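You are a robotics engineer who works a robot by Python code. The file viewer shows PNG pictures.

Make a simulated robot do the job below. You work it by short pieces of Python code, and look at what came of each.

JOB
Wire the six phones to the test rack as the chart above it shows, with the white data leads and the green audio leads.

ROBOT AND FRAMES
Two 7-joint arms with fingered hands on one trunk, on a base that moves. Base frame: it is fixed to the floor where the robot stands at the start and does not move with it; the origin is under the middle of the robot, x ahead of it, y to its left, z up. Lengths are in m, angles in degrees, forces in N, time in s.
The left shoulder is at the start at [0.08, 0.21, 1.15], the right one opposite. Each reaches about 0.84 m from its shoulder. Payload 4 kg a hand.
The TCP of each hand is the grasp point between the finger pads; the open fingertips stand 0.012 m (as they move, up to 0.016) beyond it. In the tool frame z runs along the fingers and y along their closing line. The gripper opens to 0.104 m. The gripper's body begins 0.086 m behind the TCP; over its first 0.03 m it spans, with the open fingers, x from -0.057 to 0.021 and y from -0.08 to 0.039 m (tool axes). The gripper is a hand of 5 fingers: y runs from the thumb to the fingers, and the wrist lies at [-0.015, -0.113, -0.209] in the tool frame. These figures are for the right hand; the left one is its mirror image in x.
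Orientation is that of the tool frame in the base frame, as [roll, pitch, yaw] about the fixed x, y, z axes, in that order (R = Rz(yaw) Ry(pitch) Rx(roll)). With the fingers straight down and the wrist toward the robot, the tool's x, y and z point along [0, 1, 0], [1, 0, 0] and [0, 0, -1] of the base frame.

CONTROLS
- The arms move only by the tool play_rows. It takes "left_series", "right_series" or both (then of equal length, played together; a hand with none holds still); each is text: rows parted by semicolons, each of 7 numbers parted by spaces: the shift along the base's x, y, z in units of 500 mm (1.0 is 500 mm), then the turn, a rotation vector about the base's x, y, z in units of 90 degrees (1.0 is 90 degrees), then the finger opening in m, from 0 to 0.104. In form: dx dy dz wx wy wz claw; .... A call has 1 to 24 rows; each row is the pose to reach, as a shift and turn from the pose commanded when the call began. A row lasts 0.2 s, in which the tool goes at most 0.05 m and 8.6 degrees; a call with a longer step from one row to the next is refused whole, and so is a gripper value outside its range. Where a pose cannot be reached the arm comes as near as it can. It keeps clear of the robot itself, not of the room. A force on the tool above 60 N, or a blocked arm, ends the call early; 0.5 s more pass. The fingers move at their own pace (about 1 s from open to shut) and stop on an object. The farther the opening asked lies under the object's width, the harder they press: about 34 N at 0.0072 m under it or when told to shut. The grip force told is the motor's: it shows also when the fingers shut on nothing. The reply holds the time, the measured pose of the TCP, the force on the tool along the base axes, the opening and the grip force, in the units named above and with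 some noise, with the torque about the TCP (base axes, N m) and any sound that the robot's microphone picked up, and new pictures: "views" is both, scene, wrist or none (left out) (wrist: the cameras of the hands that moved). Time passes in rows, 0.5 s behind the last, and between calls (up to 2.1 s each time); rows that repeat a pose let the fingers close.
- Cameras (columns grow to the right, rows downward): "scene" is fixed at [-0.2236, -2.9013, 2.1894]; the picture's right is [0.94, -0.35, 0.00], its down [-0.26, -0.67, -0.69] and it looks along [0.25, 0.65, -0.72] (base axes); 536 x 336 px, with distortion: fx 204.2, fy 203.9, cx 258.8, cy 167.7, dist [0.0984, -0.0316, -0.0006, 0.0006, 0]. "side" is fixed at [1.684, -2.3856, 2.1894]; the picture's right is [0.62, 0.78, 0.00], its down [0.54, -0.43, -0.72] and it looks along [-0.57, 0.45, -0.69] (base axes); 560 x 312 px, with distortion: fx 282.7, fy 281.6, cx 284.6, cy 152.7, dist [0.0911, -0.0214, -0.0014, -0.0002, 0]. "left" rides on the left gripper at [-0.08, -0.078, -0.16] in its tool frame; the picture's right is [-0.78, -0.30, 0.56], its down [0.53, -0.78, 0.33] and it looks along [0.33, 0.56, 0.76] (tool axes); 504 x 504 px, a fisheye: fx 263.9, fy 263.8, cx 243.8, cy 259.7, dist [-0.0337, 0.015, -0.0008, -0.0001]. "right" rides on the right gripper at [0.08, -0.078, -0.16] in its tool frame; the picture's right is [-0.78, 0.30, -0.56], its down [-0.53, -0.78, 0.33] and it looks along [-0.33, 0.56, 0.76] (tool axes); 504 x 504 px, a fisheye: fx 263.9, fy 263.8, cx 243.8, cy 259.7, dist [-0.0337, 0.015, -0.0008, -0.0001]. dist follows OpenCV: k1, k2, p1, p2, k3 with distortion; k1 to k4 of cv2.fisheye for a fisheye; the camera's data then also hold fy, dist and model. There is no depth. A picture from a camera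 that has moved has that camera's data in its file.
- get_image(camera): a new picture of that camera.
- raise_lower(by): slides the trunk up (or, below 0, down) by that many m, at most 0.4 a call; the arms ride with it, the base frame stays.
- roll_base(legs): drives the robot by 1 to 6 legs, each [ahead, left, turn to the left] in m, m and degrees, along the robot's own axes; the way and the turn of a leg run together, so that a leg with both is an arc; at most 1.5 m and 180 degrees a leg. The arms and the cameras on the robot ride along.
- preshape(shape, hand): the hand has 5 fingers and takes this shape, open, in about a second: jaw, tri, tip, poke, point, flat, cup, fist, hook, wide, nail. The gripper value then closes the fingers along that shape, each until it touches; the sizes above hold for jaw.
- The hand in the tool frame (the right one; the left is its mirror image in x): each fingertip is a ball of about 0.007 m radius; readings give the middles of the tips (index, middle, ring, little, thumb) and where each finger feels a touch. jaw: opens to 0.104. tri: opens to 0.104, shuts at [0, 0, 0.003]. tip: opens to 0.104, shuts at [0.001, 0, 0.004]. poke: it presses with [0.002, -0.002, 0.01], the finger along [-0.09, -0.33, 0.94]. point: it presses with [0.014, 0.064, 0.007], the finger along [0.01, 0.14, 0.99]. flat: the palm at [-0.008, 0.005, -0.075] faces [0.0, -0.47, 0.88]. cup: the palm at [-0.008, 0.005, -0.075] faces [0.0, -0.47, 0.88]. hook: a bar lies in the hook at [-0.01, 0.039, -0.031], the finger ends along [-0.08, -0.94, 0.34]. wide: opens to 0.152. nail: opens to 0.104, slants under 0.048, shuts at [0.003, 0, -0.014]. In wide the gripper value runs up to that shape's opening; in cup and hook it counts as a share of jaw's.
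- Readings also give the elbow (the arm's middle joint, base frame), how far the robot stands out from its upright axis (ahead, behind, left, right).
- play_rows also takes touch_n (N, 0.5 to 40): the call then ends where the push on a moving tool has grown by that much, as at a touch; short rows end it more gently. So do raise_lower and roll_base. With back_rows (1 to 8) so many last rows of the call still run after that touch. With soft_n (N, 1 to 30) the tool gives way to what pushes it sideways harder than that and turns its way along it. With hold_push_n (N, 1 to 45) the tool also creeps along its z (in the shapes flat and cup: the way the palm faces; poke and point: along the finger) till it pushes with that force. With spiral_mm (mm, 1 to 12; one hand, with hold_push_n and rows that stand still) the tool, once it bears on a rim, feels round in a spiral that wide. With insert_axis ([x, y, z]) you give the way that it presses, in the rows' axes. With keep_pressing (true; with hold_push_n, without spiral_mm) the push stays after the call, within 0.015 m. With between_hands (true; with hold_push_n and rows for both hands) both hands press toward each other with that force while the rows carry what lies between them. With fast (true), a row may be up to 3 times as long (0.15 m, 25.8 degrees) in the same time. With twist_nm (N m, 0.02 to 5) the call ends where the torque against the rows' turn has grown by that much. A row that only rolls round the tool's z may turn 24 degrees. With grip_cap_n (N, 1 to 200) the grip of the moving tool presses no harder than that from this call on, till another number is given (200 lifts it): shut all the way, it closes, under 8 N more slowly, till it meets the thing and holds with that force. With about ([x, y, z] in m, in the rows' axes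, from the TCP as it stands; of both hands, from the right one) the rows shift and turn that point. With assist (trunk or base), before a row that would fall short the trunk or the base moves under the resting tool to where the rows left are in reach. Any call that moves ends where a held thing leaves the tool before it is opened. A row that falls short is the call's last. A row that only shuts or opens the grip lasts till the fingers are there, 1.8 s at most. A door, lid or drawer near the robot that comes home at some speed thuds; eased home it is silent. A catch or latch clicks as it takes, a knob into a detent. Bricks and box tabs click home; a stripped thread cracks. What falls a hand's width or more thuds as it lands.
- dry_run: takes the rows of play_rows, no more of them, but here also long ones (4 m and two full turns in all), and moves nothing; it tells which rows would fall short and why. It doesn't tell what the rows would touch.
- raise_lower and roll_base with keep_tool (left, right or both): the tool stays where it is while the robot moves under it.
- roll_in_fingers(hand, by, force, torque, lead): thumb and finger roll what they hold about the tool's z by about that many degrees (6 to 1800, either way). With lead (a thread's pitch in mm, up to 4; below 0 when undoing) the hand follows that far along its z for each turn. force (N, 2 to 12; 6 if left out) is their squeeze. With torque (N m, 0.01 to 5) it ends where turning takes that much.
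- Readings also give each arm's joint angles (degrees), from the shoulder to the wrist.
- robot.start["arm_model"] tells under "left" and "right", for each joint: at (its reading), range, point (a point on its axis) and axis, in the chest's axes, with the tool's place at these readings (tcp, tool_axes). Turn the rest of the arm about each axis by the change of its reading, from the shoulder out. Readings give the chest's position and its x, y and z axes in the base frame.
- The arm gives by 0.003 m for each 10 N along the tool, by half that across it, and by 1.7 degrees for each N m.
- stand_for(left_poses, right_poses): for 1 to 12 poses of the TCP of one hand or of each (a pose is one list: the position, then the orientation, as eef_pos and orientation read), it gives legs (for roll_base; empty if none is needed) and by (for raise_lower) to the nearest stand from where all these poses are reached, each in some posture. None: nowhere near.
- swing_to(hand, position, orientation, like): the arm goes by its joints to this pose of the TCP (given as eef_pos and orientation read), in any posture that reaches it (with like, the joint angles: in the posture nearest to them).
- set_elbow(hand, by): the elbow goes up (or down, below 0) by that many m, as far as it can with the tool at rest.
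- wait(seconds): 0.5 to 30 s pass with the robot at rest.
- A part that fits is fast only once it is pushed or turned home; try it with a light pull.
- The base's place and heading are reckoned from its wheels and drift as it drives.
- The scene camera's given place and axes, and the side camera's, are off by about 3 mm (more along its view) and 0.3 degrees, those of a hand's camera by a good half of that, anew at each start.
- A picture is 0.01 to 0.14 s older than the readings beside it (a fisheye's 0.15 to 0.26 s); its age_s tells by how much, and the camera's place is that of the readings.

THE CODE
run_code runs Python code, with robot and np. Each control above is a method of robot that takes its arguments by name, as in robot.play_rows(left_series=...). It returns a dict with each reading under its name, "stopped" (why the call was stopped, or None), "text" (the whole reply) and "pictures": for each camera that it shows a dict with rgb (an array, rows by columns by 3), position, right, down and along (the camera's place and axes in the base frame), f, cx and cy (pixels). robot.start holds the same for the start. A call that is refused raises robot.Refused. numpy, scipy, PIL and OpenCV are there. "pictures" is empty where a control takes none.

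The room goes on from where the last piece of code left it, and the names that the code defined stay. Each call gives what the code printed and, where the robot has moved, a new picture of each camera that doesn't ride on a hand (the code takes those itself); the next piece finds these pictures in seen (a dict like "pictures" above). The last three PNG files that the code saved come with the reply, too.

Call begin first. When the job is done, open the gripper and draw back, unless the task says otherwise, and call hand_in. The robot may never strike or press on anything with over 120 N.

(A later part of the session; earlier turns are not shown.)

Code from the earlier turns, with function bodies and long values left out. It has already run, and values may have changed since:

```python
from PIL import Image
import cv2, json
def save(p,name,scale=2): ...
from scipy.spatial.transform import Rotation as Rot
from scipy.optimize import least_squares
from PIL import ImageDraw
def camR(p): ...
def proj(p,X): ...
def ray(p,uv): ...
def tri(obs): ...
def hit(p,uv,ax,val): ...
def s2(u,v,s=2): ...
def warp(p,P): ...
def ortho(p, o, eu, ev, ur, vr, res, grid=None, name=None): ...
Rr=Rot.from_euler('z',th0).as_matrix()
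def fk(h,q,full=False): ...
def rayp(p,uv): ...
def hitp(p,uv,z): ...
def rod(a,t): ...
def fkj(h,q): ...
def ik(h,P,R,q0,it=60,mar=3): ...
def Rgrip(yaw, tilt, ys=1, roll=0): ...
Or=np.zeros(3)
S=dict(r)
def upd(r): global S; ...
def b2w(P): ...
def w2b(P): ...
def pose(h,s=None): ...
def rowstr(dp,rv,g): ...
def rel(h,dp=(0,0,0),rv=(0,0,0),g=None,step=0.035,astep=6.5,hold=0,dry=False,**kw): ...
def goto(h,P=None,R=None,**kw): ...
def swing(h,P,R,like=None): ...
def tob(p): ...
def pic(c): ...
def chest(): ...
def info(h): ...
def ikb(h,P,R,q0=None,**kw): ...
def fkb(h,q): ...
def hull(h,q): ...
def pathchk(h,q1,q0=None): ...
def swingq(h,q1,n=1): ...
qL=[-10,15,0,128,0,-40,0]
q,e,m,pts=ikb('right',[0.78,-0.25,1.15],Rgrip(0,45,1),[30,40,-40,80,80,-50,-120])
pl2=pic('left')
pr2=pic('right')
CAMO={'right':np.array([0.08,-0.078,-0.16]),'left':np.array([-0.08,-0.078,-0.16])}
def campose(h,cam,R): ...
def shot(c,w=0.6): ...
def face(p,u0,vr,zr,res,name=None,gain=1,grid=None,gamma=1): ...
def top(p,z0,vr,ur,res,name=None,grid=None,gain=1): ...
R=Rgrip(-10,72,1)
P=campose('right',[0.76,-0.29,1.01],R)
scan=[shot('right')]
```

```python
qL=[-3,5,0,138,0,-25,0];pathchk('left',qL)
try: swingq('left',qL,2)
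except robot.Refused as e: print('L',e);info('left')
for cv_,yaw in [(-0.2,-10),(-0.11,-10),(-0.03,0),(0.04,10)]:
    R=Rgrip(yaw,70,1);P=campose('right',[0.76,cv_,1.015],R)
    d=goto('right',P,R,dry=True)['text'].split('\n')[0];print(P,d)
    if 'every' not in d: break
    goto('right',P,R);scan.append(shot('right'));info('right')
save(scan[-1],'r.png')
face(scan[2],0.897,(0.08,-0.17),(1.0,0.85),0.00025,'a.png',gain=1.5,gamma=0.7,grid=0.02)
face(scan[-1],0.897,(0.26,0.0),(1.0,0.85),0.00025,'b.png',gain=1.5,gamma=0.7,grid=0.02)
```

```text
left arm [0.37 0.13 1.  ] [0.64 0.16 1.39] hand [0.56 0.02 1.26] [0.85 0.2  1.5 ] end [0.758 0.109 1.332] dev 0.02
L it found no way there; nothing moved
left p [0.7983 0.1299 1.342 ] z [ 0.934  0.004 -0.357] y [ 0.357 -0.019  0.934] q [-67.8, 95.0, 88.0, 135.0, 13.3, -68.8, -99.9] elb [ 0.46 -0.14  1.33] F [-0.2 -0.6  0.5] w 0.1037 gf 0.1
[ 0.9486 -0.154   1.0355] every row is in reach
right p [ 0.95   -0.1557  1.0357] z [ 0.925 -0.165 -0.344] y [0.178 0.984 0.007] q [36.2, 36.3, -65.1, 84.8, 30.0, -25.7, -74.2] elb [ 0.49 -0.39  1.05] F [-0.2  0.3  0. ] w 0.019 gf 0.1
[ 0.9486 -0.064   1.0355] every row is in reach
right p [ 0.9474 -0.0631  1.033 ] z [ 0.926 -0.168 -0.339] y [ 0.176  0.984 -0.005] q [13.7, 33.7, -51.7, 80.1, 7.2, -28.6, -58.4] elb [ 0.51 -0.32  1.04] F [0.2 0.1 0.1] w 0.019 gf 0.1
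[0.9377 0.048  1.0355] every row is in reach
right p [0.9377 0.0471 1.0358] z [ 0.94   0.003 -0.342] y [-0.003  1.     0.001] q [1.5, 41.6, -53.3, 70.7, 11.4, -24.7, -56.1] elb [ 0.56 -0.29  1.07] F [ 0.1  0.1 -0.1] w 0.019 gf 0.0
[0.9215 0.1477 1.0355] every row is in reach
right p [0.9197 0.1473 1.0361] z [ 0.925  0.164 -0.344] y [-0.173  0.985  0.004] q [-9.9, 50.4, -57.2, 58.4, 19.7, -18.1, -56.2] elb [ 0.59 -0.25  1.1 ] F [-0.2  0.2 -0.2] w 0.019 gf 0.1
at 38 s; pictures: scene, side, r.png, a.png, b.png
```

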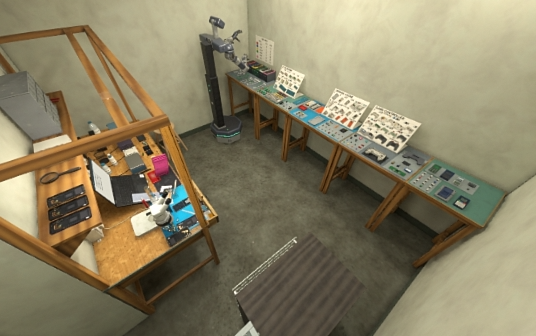

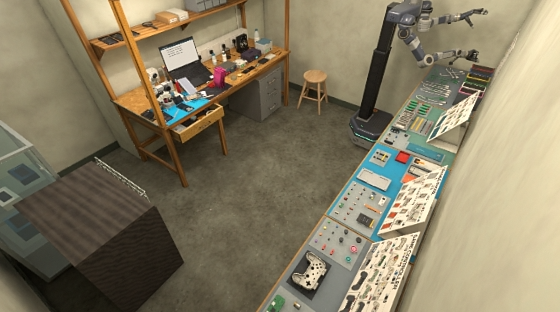

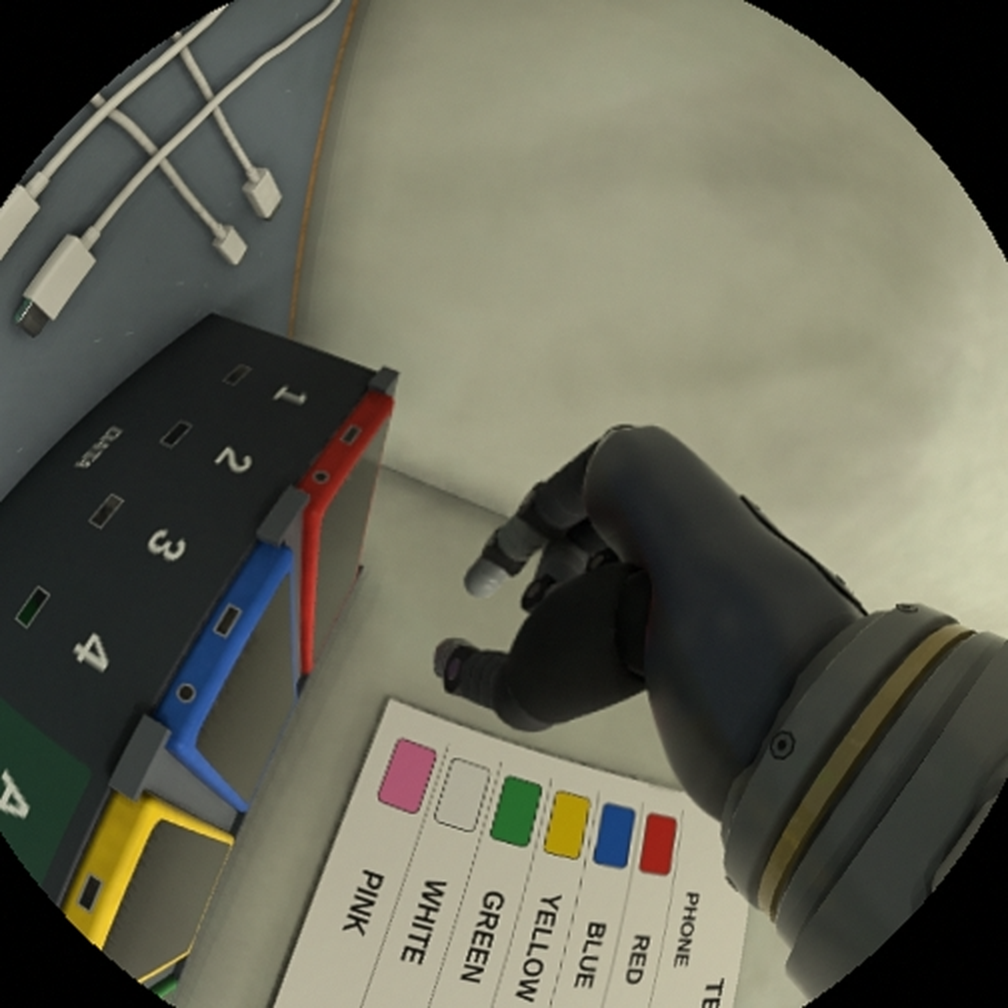

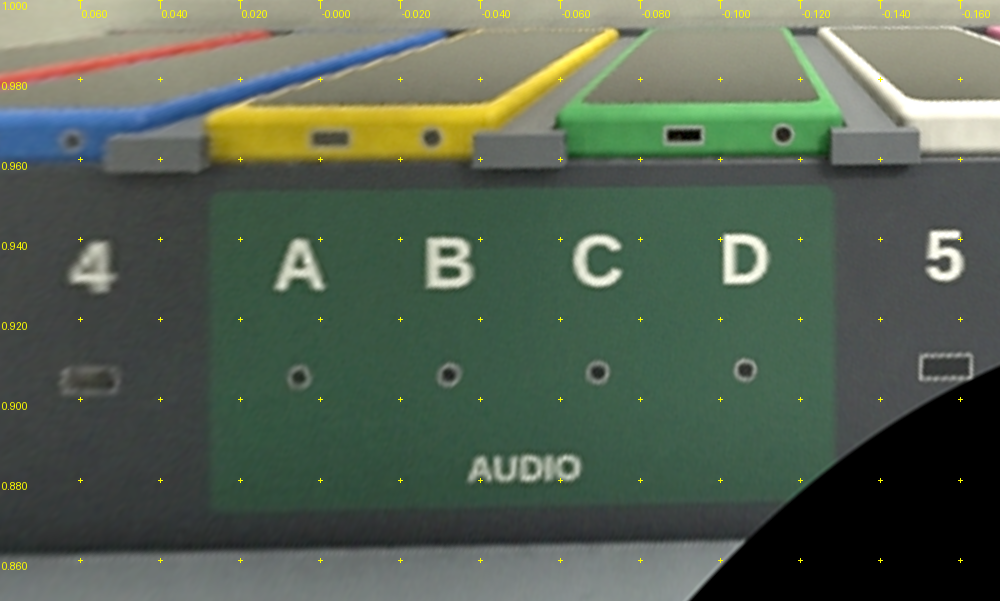

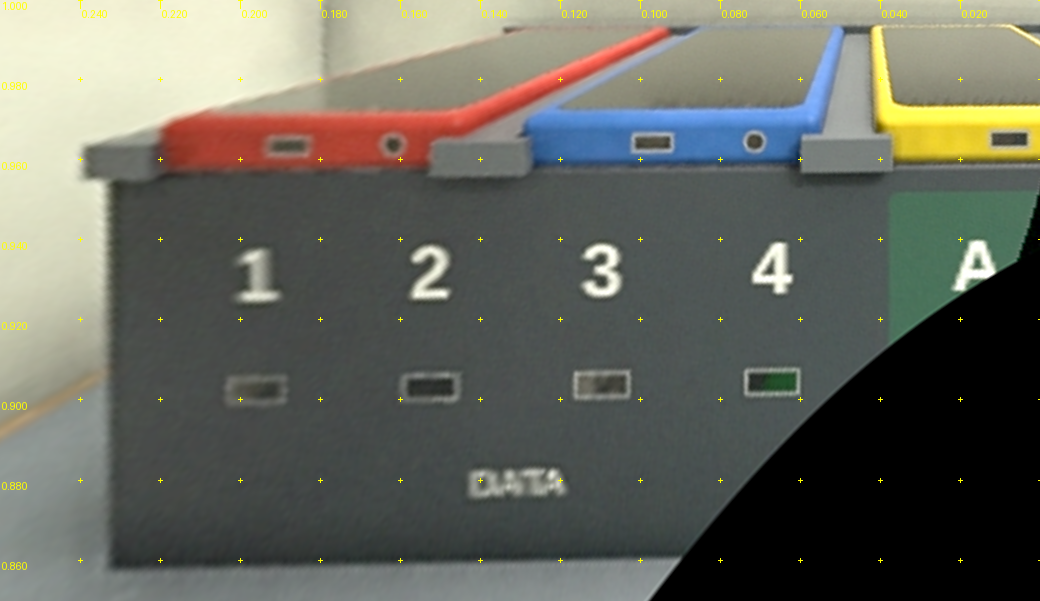

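```python
def px(p,X): return proj(p,np.array(X,float))
print(tri([(scan[0],px(scan[0],[0.897,-0.1747,0.908])),(scan[2],px(scan[2],[0.897,-0.1565,0.908]))]))
print(tri([(scan[0],px(scan[0],[0.897,-0.124,0.9075])),(scan[2],px(scan[2],[0.897,-0.1063,0.9073]))]))
print(tri([(scan[4],px(scan[4],[0.897,0.067,0.9043])),(scan[2],px(scan[2],[0.897,0.0578,0.9047]))]))
print(tri([(scan[4],px(scan[4],[0.897,0.0078,0.965])),(scan[2],px(scan[2],[0.897,-0.0025,0.9652]))]))
for cam,yaw,tilt,roll in [([0.72,0.06,1.03],-10,50,0),([0.66,-0.02,1.08],0,40,0),([0.70,-0.08,1.10],-25,45,20),([0.70,-0.15,1.0],10,60,-15),([0.68,-0.22,1.10],0,35,0),([0.72,-0.35,1.05],0,45,0)]:
    R=Rgrip(yaw,tilt,1,roll);P=campose('right',cam,R)
    P[2]=max(P[2],1.02)
    d=goto('right',P,R,dry=True)['text'].split('\n')[0];print(P,d)
    if 'every' not in d: continue
    goto('right',P,R);scan.append(shot('right'));info('right')
save(scan[-1],'r.png')
```

```text
(array([ 0.9121, -0.162 ,  0.8965]), [array([0., 0.]), array([-0.1, -0. ])])
(array([ 0.9115, -0.1063,  0.8963]), [array([-0., -0.]), array([0., 0.])])
(array([0.9061, 0.0687, 0.8974]), [array([0.2, 0.2]), array([-0.1, -0.1])])
(array([0.9074, 0.0053, 0.9615]), [array([0.3, 0.2]), array([-0.2, -0.1])])
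[0.9049 0.1066 1.02  ] every row is in reach
right p [0.906  0.1061 1.0192] z [ 0.755 -0.131 -0.643] y [ 0.169  0.986 -0.002] q [-17.0, 49.0, -42.9, 62.8, 7.7, -46.0, -35.7] elb [ 0.57 -0.22  1.09] F [ 0.1 -0.2  0. ] w 0.019 gf 0.0
[0.8241 0.058  1.02  ] every row is in reach
right p [0.8255 0.0593 1.0213] z [ 0.647  0.001 -0.763] y [-0.002  1.    -0.001] q [-3.7, 39.4, -44.7, 85.5, 25.7, -60.5, -51.1] elb [ 0.54 -0.27  1.06] F [ 0.  -0.2 -0.1] w 0.019 gf 0.1
[ 0.893  -0.0678  1.0735] every row is in reach
right p [ 0.8906 -0.0682  1.0715] z [ 0.74  -0.081 -0.668] y [0.404 0.847 0.345] q [6.9, 27.0, -34.7, 96.2, 11.3, -47.0, -39.0] elb [ 0.48 -0.3   1.02] F [0.3 0.4 0.1] w 0.019 gf 0.1
[ 0.8632 -0.0475  1.02  ] every row is in reach
right p [ 0.8637 -0.0472  1.0198] z [ 0.875  0.022 -0.483] y [-0.17   0.949 -0.264] q [18.7, 32.0, -52.9, 92.9, 32.1, -54.3, -90.5] elb [ 0.5  -0.33  1.04] F [ 0.1  0.1 -0.1] w 0.019 gf 0.1
[ 0.8373 -0.142   1.02  ] every row is in reach
right p [ 0.8374 -0.1417  1.0218] z [ 0.574  0.005 -0.819] y [0.002 1.    0.007] q [28.8, 34.0, -43.7, 94.9, 49.7, -74.5, -76.9] elb [ 0.49 -0.36  1.04] F [-0.1 -0.   0.1] w 0.019 gf 0.0
[ 0.8897 -0.272   1.02  ] every row is in reach
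right p [ 0.8876 -0.2741  1.0203] z [ 0.705 -0.007 -0.71 ] y [-0.001  1.    -0.01 ] q [40.6, 36.0, -36.7, 84.3, 61.6, -73.2, -104.6] elb [ 0.48 -0.38  1.05] F [-0.   0.3  0.4] w 0.019 gf 0.0
at 51 s; pictures: scene, side, r.png
```

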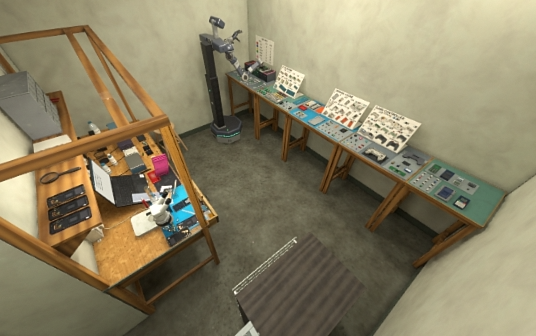

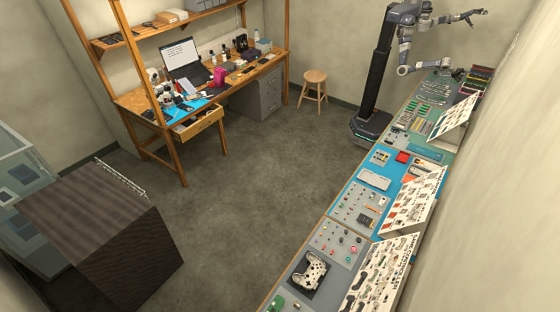

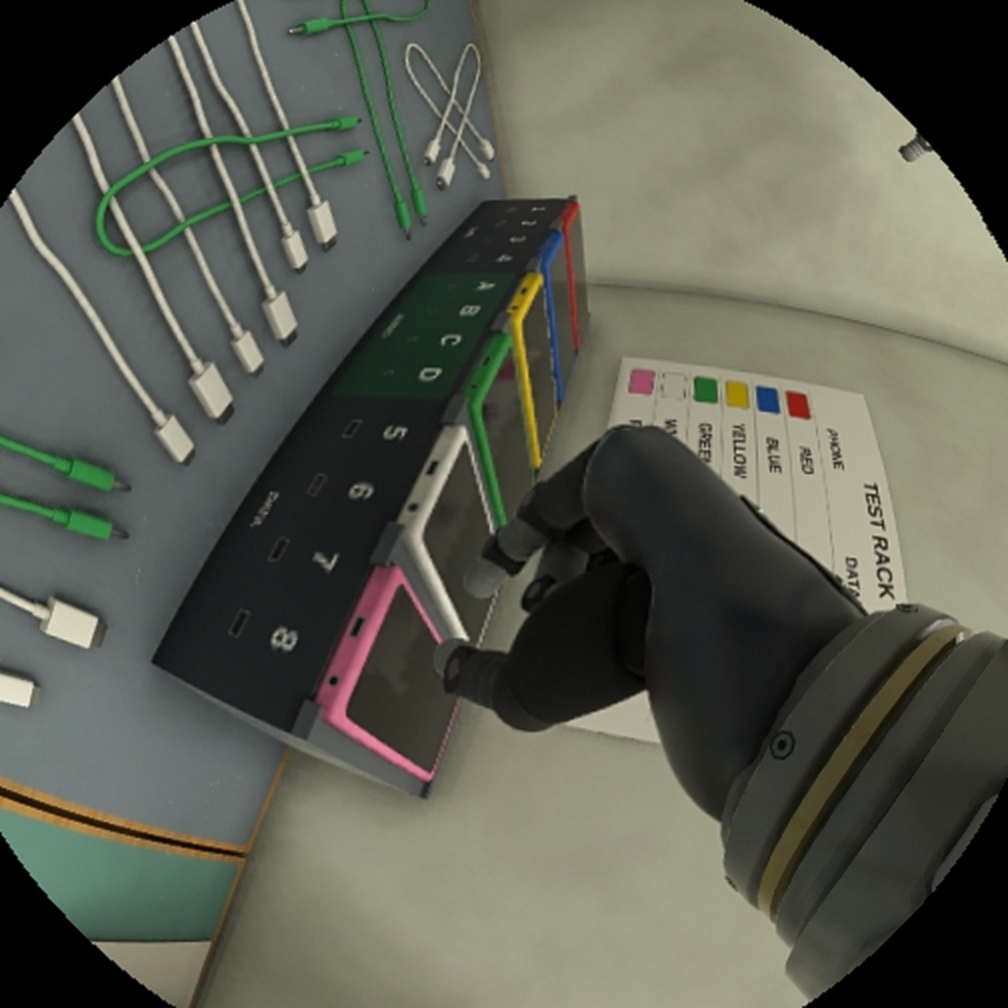

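```python
clk={0:(-0.1,{'L5':(299,257),'L6':(461,255),'L7':(623,253),'L8':(783,252),'5':(298,367),'6':(462,364),'7':(623,361),'8':(784,358),'whiteC':(383,134),'whiteJ':(481,133),'pinkC':(725,131),'pinkJ':(821,130)}),
2:(0.08,{'LA':(300,265),'LB':(449,263),'LC':(597,261),'LD':(745,259),'A':(299,377),'B':(449,375),'C':(598,372),'D':(745,370),'yellowC':(330,139),'yellowJ':(431,138),'greenC':(684,135),'greenJ':(783,134)}),
4:(0.26,{'L1':(258,275),'L2':(430,273),'L3':(601,270),'L4':(772,268),'1':(256,390),'2':(430,387),'3':(602,385),'4':(772,382),'redC':(288,146),'redJ':(393,145),'blueC':(652,143),'blueJ':(754,142)})}
REF={};FT={}
for vi,(v0,d) in clk.items():
    for n,(a,b) in d.items():
        uv=px(scan[vi],[0.897,v0-a*0.00025,1.0-b*0.00025]);REF[n]=(vi,uv)
        X=hit(scan[vi],uv,0,0.908);FT[n]=hit(scan[vi],uv,0,0.9085-0.02*X[1])
def gray(a): return np.sqrt(a.astype(np.float32).mean(2))
def patch(p,X,hv,hz,res=0.00025):
    vs=np.arange(-hv,hv+1)*res;zs=np.arange(-hz,hz+1)*res
    P=np.array(X)+vs[None,:,None]*np.array([0,-1,0])+zs[:,None,None]*np.array([0,0,-1.])
    return warp(p,P)
def tsize(n): return (36,36) if n[0]=='L' else ((32,15) if n.endswith('C') and len(n)>1 else ((18,15) if n.endswith('J') else ((36,22) if n.isdigit() else (20,20))))
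def match(p,X,T,sr=16,res=0.00025):
    hz,hv=(np.array(T.shape)-1)//2
    I=gray(patch(p,X,hv+sr,hz+sr,res));C=cv2.matchTemplate(I,T,cv2.TM_CCOEFF_NORMED)
    j,i=np.unravel_index(C.argmax(),C.shape)
    if min(i,j)==0 or max(i,j)==2*sr: return None,0
    dx=0.5*(C[j,i-1]-C[j,i+1])/(C[j,i-1]-2*C[j,i]+C[j,i+1]);dy=0.5*(C[j-1,i]-C[j+1,i])/(C[j-1,i]-2*C[j,i]+C[j+1,i])
    return px(p,np.array(X)+res*np.array([0,-(i+dx-sr),-(j+dy-sr)])),C.max()
def invis(p,X,m=12):
    uv=px(p,X);return m<uv[0]<504-m and m<uv[1]<504-m and np.hypot(uv[0]-p['cx'],uv[1]-p['cy'])<275
def adj(p,x,y=np.zeros(6)):
    q=dict(p);R=camR(p);q['position']=np.array(p['position'])+R@x[:3]+y[:3];R=Rot.from_rotvec(y[3:]).as_matrix()@R@Rot.from_rotvec(x[3:]).as_matrix()
    q['right'],q['down'],q['along']=R.T;return q
TP={n:gray(patch(scan[REF[n][0]],FT[n],*tsize(n))) for n in FT}
OB=[]
for vi,p in enumerate(scan):
    for n in FT:
        if not invis(p,FT[n]) or np.linalg.norm(FT[n]-p['position'])>0.31: continue
        uv,c=match(p,FT[n],TP[n])
        if c>0.75: OB.append((vi,n,uv))
names=list(FT);print(len(OB),{n:sum(o[1]==n for o in OB) for n in names})
def BA(views,OB,x0=np.zeros(6)):
    nv=len(views);idx={n:i for i,n in enumerate(names)}
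    by=[([idx[o[1]] for o in OB if o[0]==vi],np.array([o[2] for o in OB if o[0]==vi])) for vi in range(nv)]
    def res(z):
        x=z[:6];Y=z[6:6+6*nv].reshape(nv,6);X=z[6+6*nv:].reshape(-1,3);out=[]
        for vi,(ii,uv) in enumerate(by):
            if ii: out.append(((proj(adj(views[vi],x,Y[vi]),X[ii])-uv)/0.2).ravel())
        out+=[x[:3]/0.002,x[3:]/0.004,(Y[:,:3]/0.0004).ravel(),(Y[:,3:]/0.0015).ravel(),((X-np.array([FT[n] for n in names]))/0.02).ravel()]
        return np.concatenate(out)
    z0=np.r_[x0,np.zeros(6*nv),np.array([FT[n] for n in names]).ravel()]
    s=least_squares(res,z0,loss='soft_l1',x_scale=0.001);z=s.x
    print('rms px',np.sqrt(np.mean(s.fun[:2*len(OB)]**2))*0.2,'sd',np.sqrt(np.diag(np.linalg.inv(s.jac.T@s.jac))[:6]))
    return z[:6],z[6:6+6*nv].reshape(nv,6),z[6+6*nv:].reshape(-1,3)
x,Y,X=BA(scan,OB);print(x,np.degrees(x[3:]));print(Y)
for n,a in zip(names,X): print(n,a)
```

```text
176 {'L5': 7, 'L6': 6, 'L7': 4, 'L8': 3, '5': 3, '6': 3, '7': 1, '8': 2, 'whiteC': 7, 'whiteJ': 7, 'pinkC': 4, 'pinkJ': 3, 'LA': 7, 'LB': 7, 'LC': 8, 'LD': 5, 'A': 6, 'B': 6, 'C': 6, 'D': 5, 'yellowC': 8, 'yellowJ': 8, 'greenC': 8, 'greenJ': 7, 'L1': 3, 'L2': 3, 'L3': 4, 'L4': 6, '1': 2, '2': 2, '3': 4, '4': 3, 'redC': 3, 'redJ': 3, 'blueC': 6, 'blueJ': 6}
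rms px 0.03912762046886123 sd [0.0007 0.0007 0.0007 0.0014 0.0021 0.0016]
[ 0.0001  0.0011 -0.0013 -0.      0.0025  0.0024] [-0.0028  0.1416  0.1384]
[[-0.0008  0.0003 -0.0001  0.0006  0.0011  0.0011]
 [ 0.0001 -0.0007  0.0001  0.001  -0.0002 -0.001 ]
 [ 0.0001 -0.0001 -0.0006 -0.      0.0011 -0.0005]
 [-0.0001 -0.0002  0.0004  0.0017 -0.0002  0.0001]
 [-0.0001  0.0003 -0.      0.0001  0.0002  0.0005]
 [ 0.      0.0001 -0.0003  0.0001  0.     -0.0001]
 [ 0.0001  0.0002 -0.0001  0.0005  0.0001  0.0005]
 [-0.0001 -0.      0.0001 -0.0006 -0.0001 -0.0002]
 [ 0.0005 -0.0003  0.0001 -0.001  -0.0013 -0.0006]
 [-0.      0.      0.0001 -0.0011 -0.0005  0.0008]
 [-0.      0.0001  0.0002  0.0004 -0.0005  0.0005]]
L5 [ 0.9102 -0.1624  0.928 ]
L6 [ 0.9109 -0.2071  0.928 ]
L7 [ 0.9116 -0.2523  0.9281]
L8 [ 0.9122 -0.2972  0.928 ]
5 [ 0.9098 -0.1624  0.8977]
6 [ 0.9107 -0.2075  0.8977]
7 [ 0.9131 -0.2518  0.8967]
8 [ 0.9119 -0.2973  0.8984]
whiteC [ 0.9103 -0.1859  0.9622]
whiteJ [ 0.9107 -0.213   0.9622]
pinkC [ 0.9117 -0.281   0.9622]
pinkJ [ 0.912  -0.308   0.9623]
LA [0.9073 0.0127 0.9276]
LB [ 0.9079 -0.0272  0.9277]
LC [ 0.9085 -0.0671  0.9278]
LD [ 0.9092 -0.1074  0.9278]
A [0.9069 0.0128 0.8977]
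B [ 0.9076 -0.0273  0.8976]
C [ 0.9082 -0.0674  0.8978]
D [ 0.9088 -0.1073  0.8978]
yellowC [0.9069 0.0043 0.9617]
yellowJ [ 0.9074 -0.0227  0.9618]
greenC [ 0.9086 -0.0909  0.962 ]
greenJ [ 0.9089 -0.1179  0.962 ]
L1 [0.9042 0.2034 0.9275]
L2 [0.9049 0.1585 0.9275]
L3 [0.9056 0.1134 0.9277]
L4 [0.9064 0.068  0.9277]
1 [0.9032 0.2029 0.8979]
2 [0.9042 0.1581 0.8977]
3 [0.905  0.113  0.8976]
4 [0.906  0.068  0.8975]
redC [0.9037 0.1949 0.9617]
redJ [0.9043 0.1677 0.9617]
blueC [0.9054 0.0997 0.9616]
blueJ [0.9058 0.0726 0.9617]
at 51 s; pictures: none, as the robot has not moved
```

```python
CAL={'right':x.copy(),'left':np.zeros(6)}
Xd=dict(zip(names,X))
good=[n for n in names if n not in('7','1','2','8')]
A=np.array([Xd[n] for n in good]);k=np.polyfit(A[:,1],A[:,0],1);print(k)
def reframe(yaw,t):
    # old bench coords X_old = Rz(yaw) X_new + t
    global Rr,Or
    Or=Rr@np.asarray(t)+Or;Rr=Rr@Rot.from_euler('z',yaw).as_matrix()
def xf(p,yaw,t):
    Q=Rot.from_euler('z',yaw).as_matrix();q=dict(p);q['position']=(np.array(p['position'])-t)@Q
    for k_ in('right','down','along'): q[k_]=np.array(p[k_])@Q
    return q
yaw=-np.arctan(k[0]);Q=Rot.from_euler('z',yaw).as_matrix();c=np.array([np.polyval(k,-0.0472),-0.0472,0]);t=c-Q@np.array([0.908,-0.047,0])
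reframe(yaw,t);scanb=[xf(adj(p,x,Y[i]),yaw,t) for i,p in enumerate(scan)]
FT={n:(Xd[n]-t)@Q for n in names}
for n in '12345678ABCD':
    FT[n]=np.array([0.9078,FT['L'+n][1],0.8977])
TP={n:gray(patch(scanb[REF[n][0]],FT[n],*tsize(n))) for n in FT}
print({n:FT[n].round(4).tolist() for n in names})
def shot(c,w=0.6):
    r=upd(robot.wait(seconds=w));p=adj(pic(c),CAL[c]);p['tool']=pose(c);p['q']=S[c+'_joint angles'];return p
tops=[]
for cam,yaw,tilt in [([0.73,-0.37,1.12],0,5),([0.73,-0.2,1.12],0,5),([0.72,-0.03,1.12],0,5),([0.72,0.08,1.12],10,15)]:
    R=Rgrip(yaw,tilt,1);P=campose('right',cam,R);P[2]=max(P[2],1.0);P[0]=min(P[0],0.83)
    d=goto('right',P,R,dry=True)['text'].split('\n')[0];print(P,d)
    if 'every' not in d: continue
    goto('right',P,R);tops.append(shot('right'));info('right')
save(tops[1],'r.png')
top(tops[0],0.86,(-0.1,-0.45),(0.92,0.58),0.00035,'a.png',0.02)
top(tops[-1],0.86,(0.35,-0.02),(0.92,0.58),0.00035,'b.png',0.02)
```

```text
[-0.0164  0.9072]
{'L5': [0.9083, -0.1622, 0.928], 'L6': [0.9083, -0.207, 0.928], 'L7': [0.9082, -0.2521, 0.9281], 'L8': [0.9081, -0.297, 0.928], '5': [0.9078, -0.1622, 0.8977], '6': [0.9078, -0.207, 0.8977], '7': [0.9078, -0.2521, 0.8977], '8': [0.9078, -0.297, 0.8977], 'whiteC': [0.908, -0.1857, 0.9622], 'whiteJ': [0.9079, -0.2128, 0.9622], 'pinkC': [0.9078, -0.2808, 0.9622], 'pinkJ': [0.9078, -0.3078, 0.9623], 'LA': [0.9082, 0.0129, 0.9276], 'LB': [0.9082, -0.027, 0.9277], 'LC': [0.9082, -0.0669, 0.9278], 'LD': [0.9082, -0.1072, 0.9278], 'A': [0.9078, 0.0129, 0.8977], 'B': [0.9078, -0.027, 0.8977], 'C': [0.9078, -0.0669, 0.8977], 'D': [0.9078, -0.1072, 0.8977], 'yellowC': [0.9078, 0.0045, 0.9617], 'yellowJ': [0.9078, -0.0225, 0.9618], 'greenC': [0.9079, -0.0907, 0.962], 'greenJ': [0.9078, -0.1177, 0.962], 'L1': [0.9083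, 0.2036, 0.9275], 'L2': [0.9083, 0.1587, 0.9275], 'L3': [0.9083, 0.1137, 0.9277], 'L4': [0.9083, 0.0682, 0.9277], '1': [0.9078, 0.2036, 0.8977], '2': [0.9078, 0.1587, 0.8977], '3': [0.9078, 0.1137, 0.8977], '4': [0.9078, 0.0682, 0.8977], 'redC': [0.9077, 0.1951, 0.9617], 'redJ': [0.9079, 0.168, 0.9617], 'blueC': [0.9078, 0.0999, 0.9616], 'blueJ': [0.9078, 0.0728, 0.9617]}
[ 0.8236 -0.292   1.    ] every row is in reach
right p [ 0.8244 -0.2916  0.9975] z [ 0.094  0.008 -0.996] y [0.005 1.    0.009] q [35.3, 52.4, -38.1, 63.9, 68.7, -99.7, -83.7] elb [ 0.54 -0.41  1.11] F [-0.1 -0.1  0.5] w 0.019 gf 0.0
[ 0.8236 -0.122   1.    ] every row is in reach
right p [ 0.8252 -0.1198  1.0003] z [ 0.084 -0.003 -0.996] y [-0.002  1.    -0.003] q [17.7, 50.7, -41.5, 70.0, 64.9, -89.3, -64.4] elb [ 0.56 -0.35  1.1 ] F [-0.2 -0.1 -0.1] w 0.019 gf 0.1
[0.8136 0.048  1.    ] every row is in reach
right p [0.8148 0.0447 0.9995] z [ 0.084 -0.003 -0.996] y [-0.004  1.    -0.003] q [-4.2, 56.1, -43.5, 60.6, 61.0, -76.7, -50.5] elb [ 0.6  -0.26  1.12] F [0.4 0.  0.3] w 0.019 gf 0.1
[0.8233 0.1774 1.    ] every row is in reach
right p [0.8237 0.1789 1.0006] z [ 0.26   0.046 -0.965] y [-0.17   0.985  0.002] q [-24.4, 65.5, -42.5, 39.1, 60.7, -62.5, -61.1] elb [ 0.61 -0.17  1.16] F [-0.5  0.3 -0.2] w 0.019 gf 0.0
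at 60 s; pictures: scene, side, r.png, a.png, b.png
```

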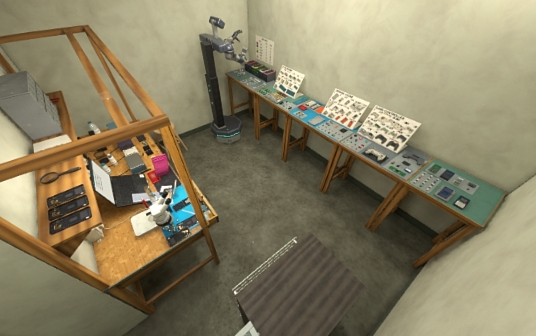

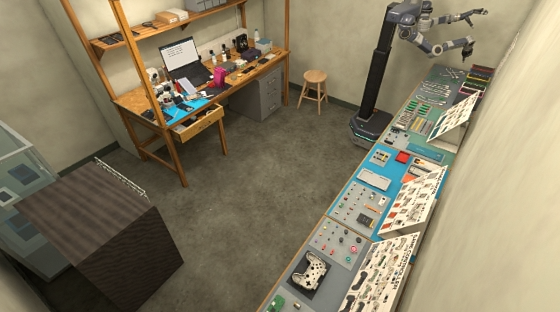

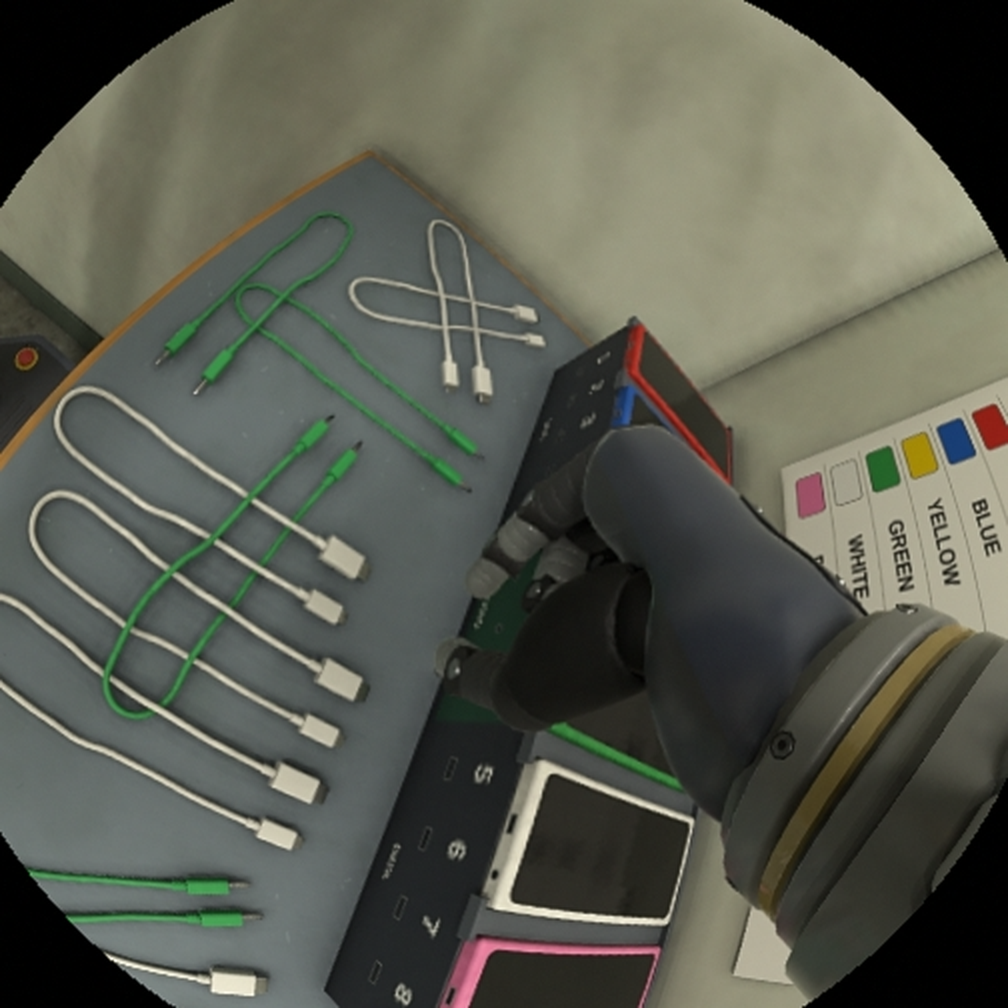

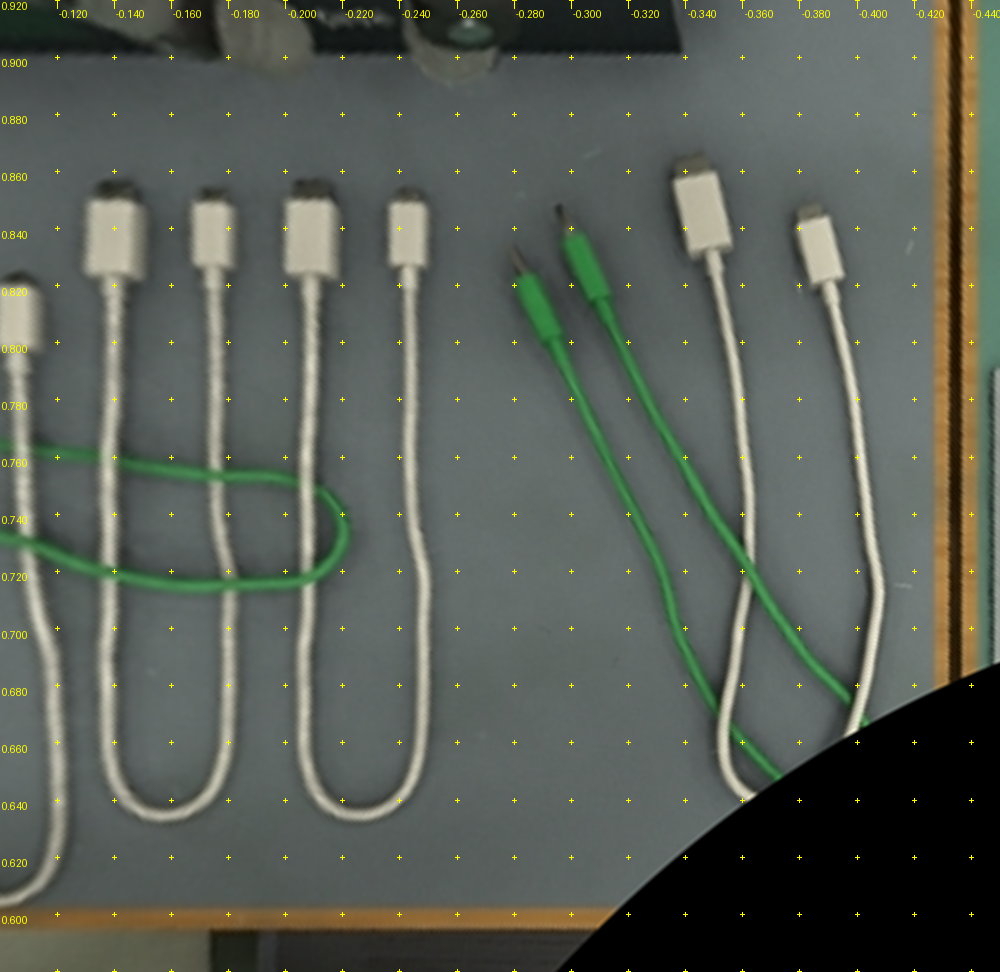

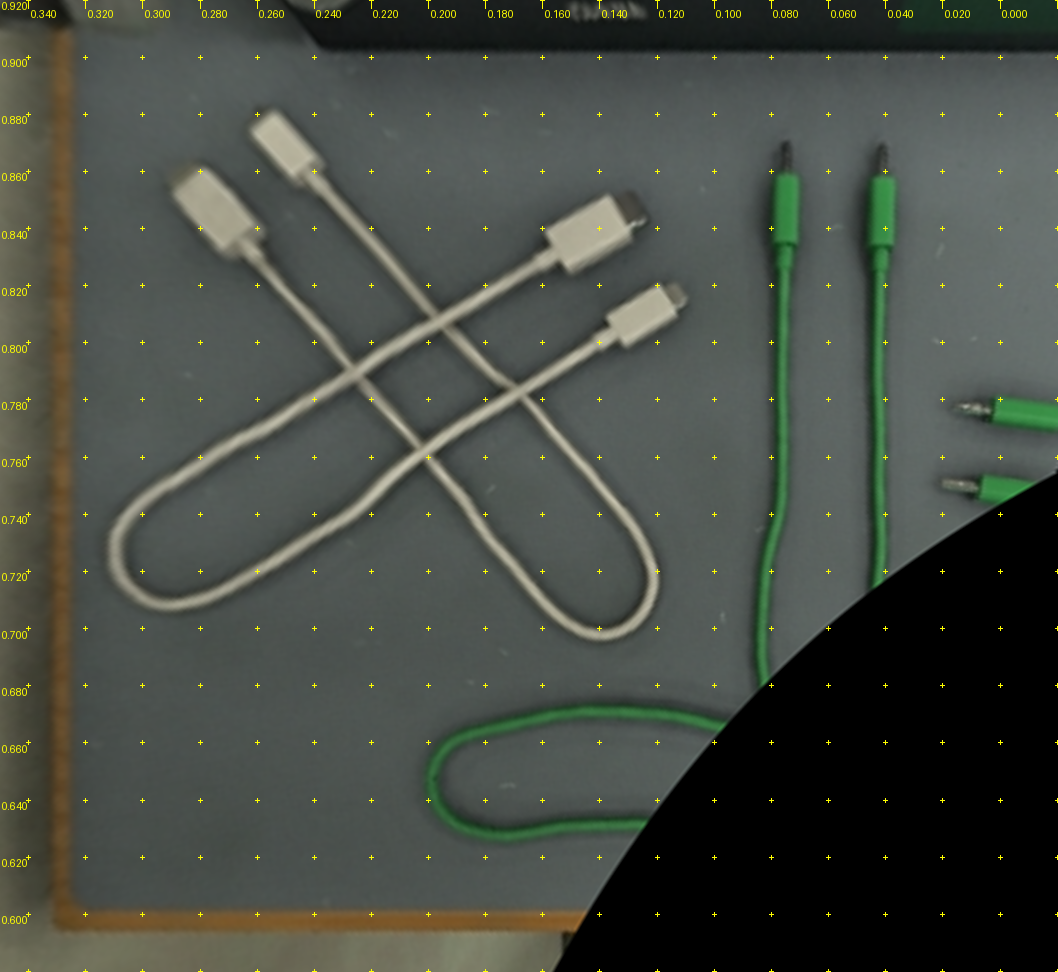

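```python
def zoom(p,X,half=0.03,n=500,lines=(),pts=(),gain=1.2,gamma=0.8,up=(0,0,1),ticks=False):
    X=np.array(X,float);o=np.array(p['position']);d=X-o;D=np.linalg.norm(d);d/=D
    e1=np.cross(d,up);e1/=np.linalg.norm(e1);e2=np.cross(d,e1);s=2*half/n
    g=(np.arange(n)-n/2)*s;P=X+g[None,:,None]*e1+g[:,None,None]*e2
    a=warp(p,P);a=np.clip(255*((a/255.)*gain)**gamma,0,255).astype(np.uint8);im=Image.fromarray(a);dr=ImageDraw.Draw(im)
    def f(Y):
        w=np.array(Y)-o;w=w*D/(w@d);return (w@e1/s+n/2,w@e2/s+n/2)
    for l in lines: dr.line([f(l[0]),f(l[1])],fill=l[2] if len(l)>2 else (255,0,0))
    for q in pts:
        a,b=f(q);dr.line([(a-4,b),(a+4,b)],fill=(0,255,255));dr.line([(a,b-4),(a,b+4)],fill=(0,255,255))
    im.inv=lambda a,b:px(p,X+(a-n/2)*s*e1+(b-n/2)*s*e2)
    return im
def sheet(ims,name,cols=3):
    w,h=ims[0].size;rows=(len(ims)+cols-1)//cols;o=Image.new('RGB',(w*min(cols,len(ims)),h*rows))
    for i,m in enumerate(ims): o.paste(m,((i%cols)*w,(i//cols)*h))
    o.save(name)
ZA=[zoom(p,[0.842,-0.14,0.857],0.025) for p in (scanb[0],scanb[1],scanb[10],tops[1],scanb[9],tops[0])]
sheet(ZA,'a.png')
ZC=[zoom(p,[0.842,-0.174,0.857],0.025) for p in (scanb[0],scanb[1],scanb[10],tops[1],scanb[9],tops[0])]
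sheet(ZC,'b.png')
top(tops[1],0.856,(0.1,-0.27),(0.9,0.58),0.0003,'c.png',0.02)
```

```text
at 60 s; pictures: a.png, b.png, c.png
```

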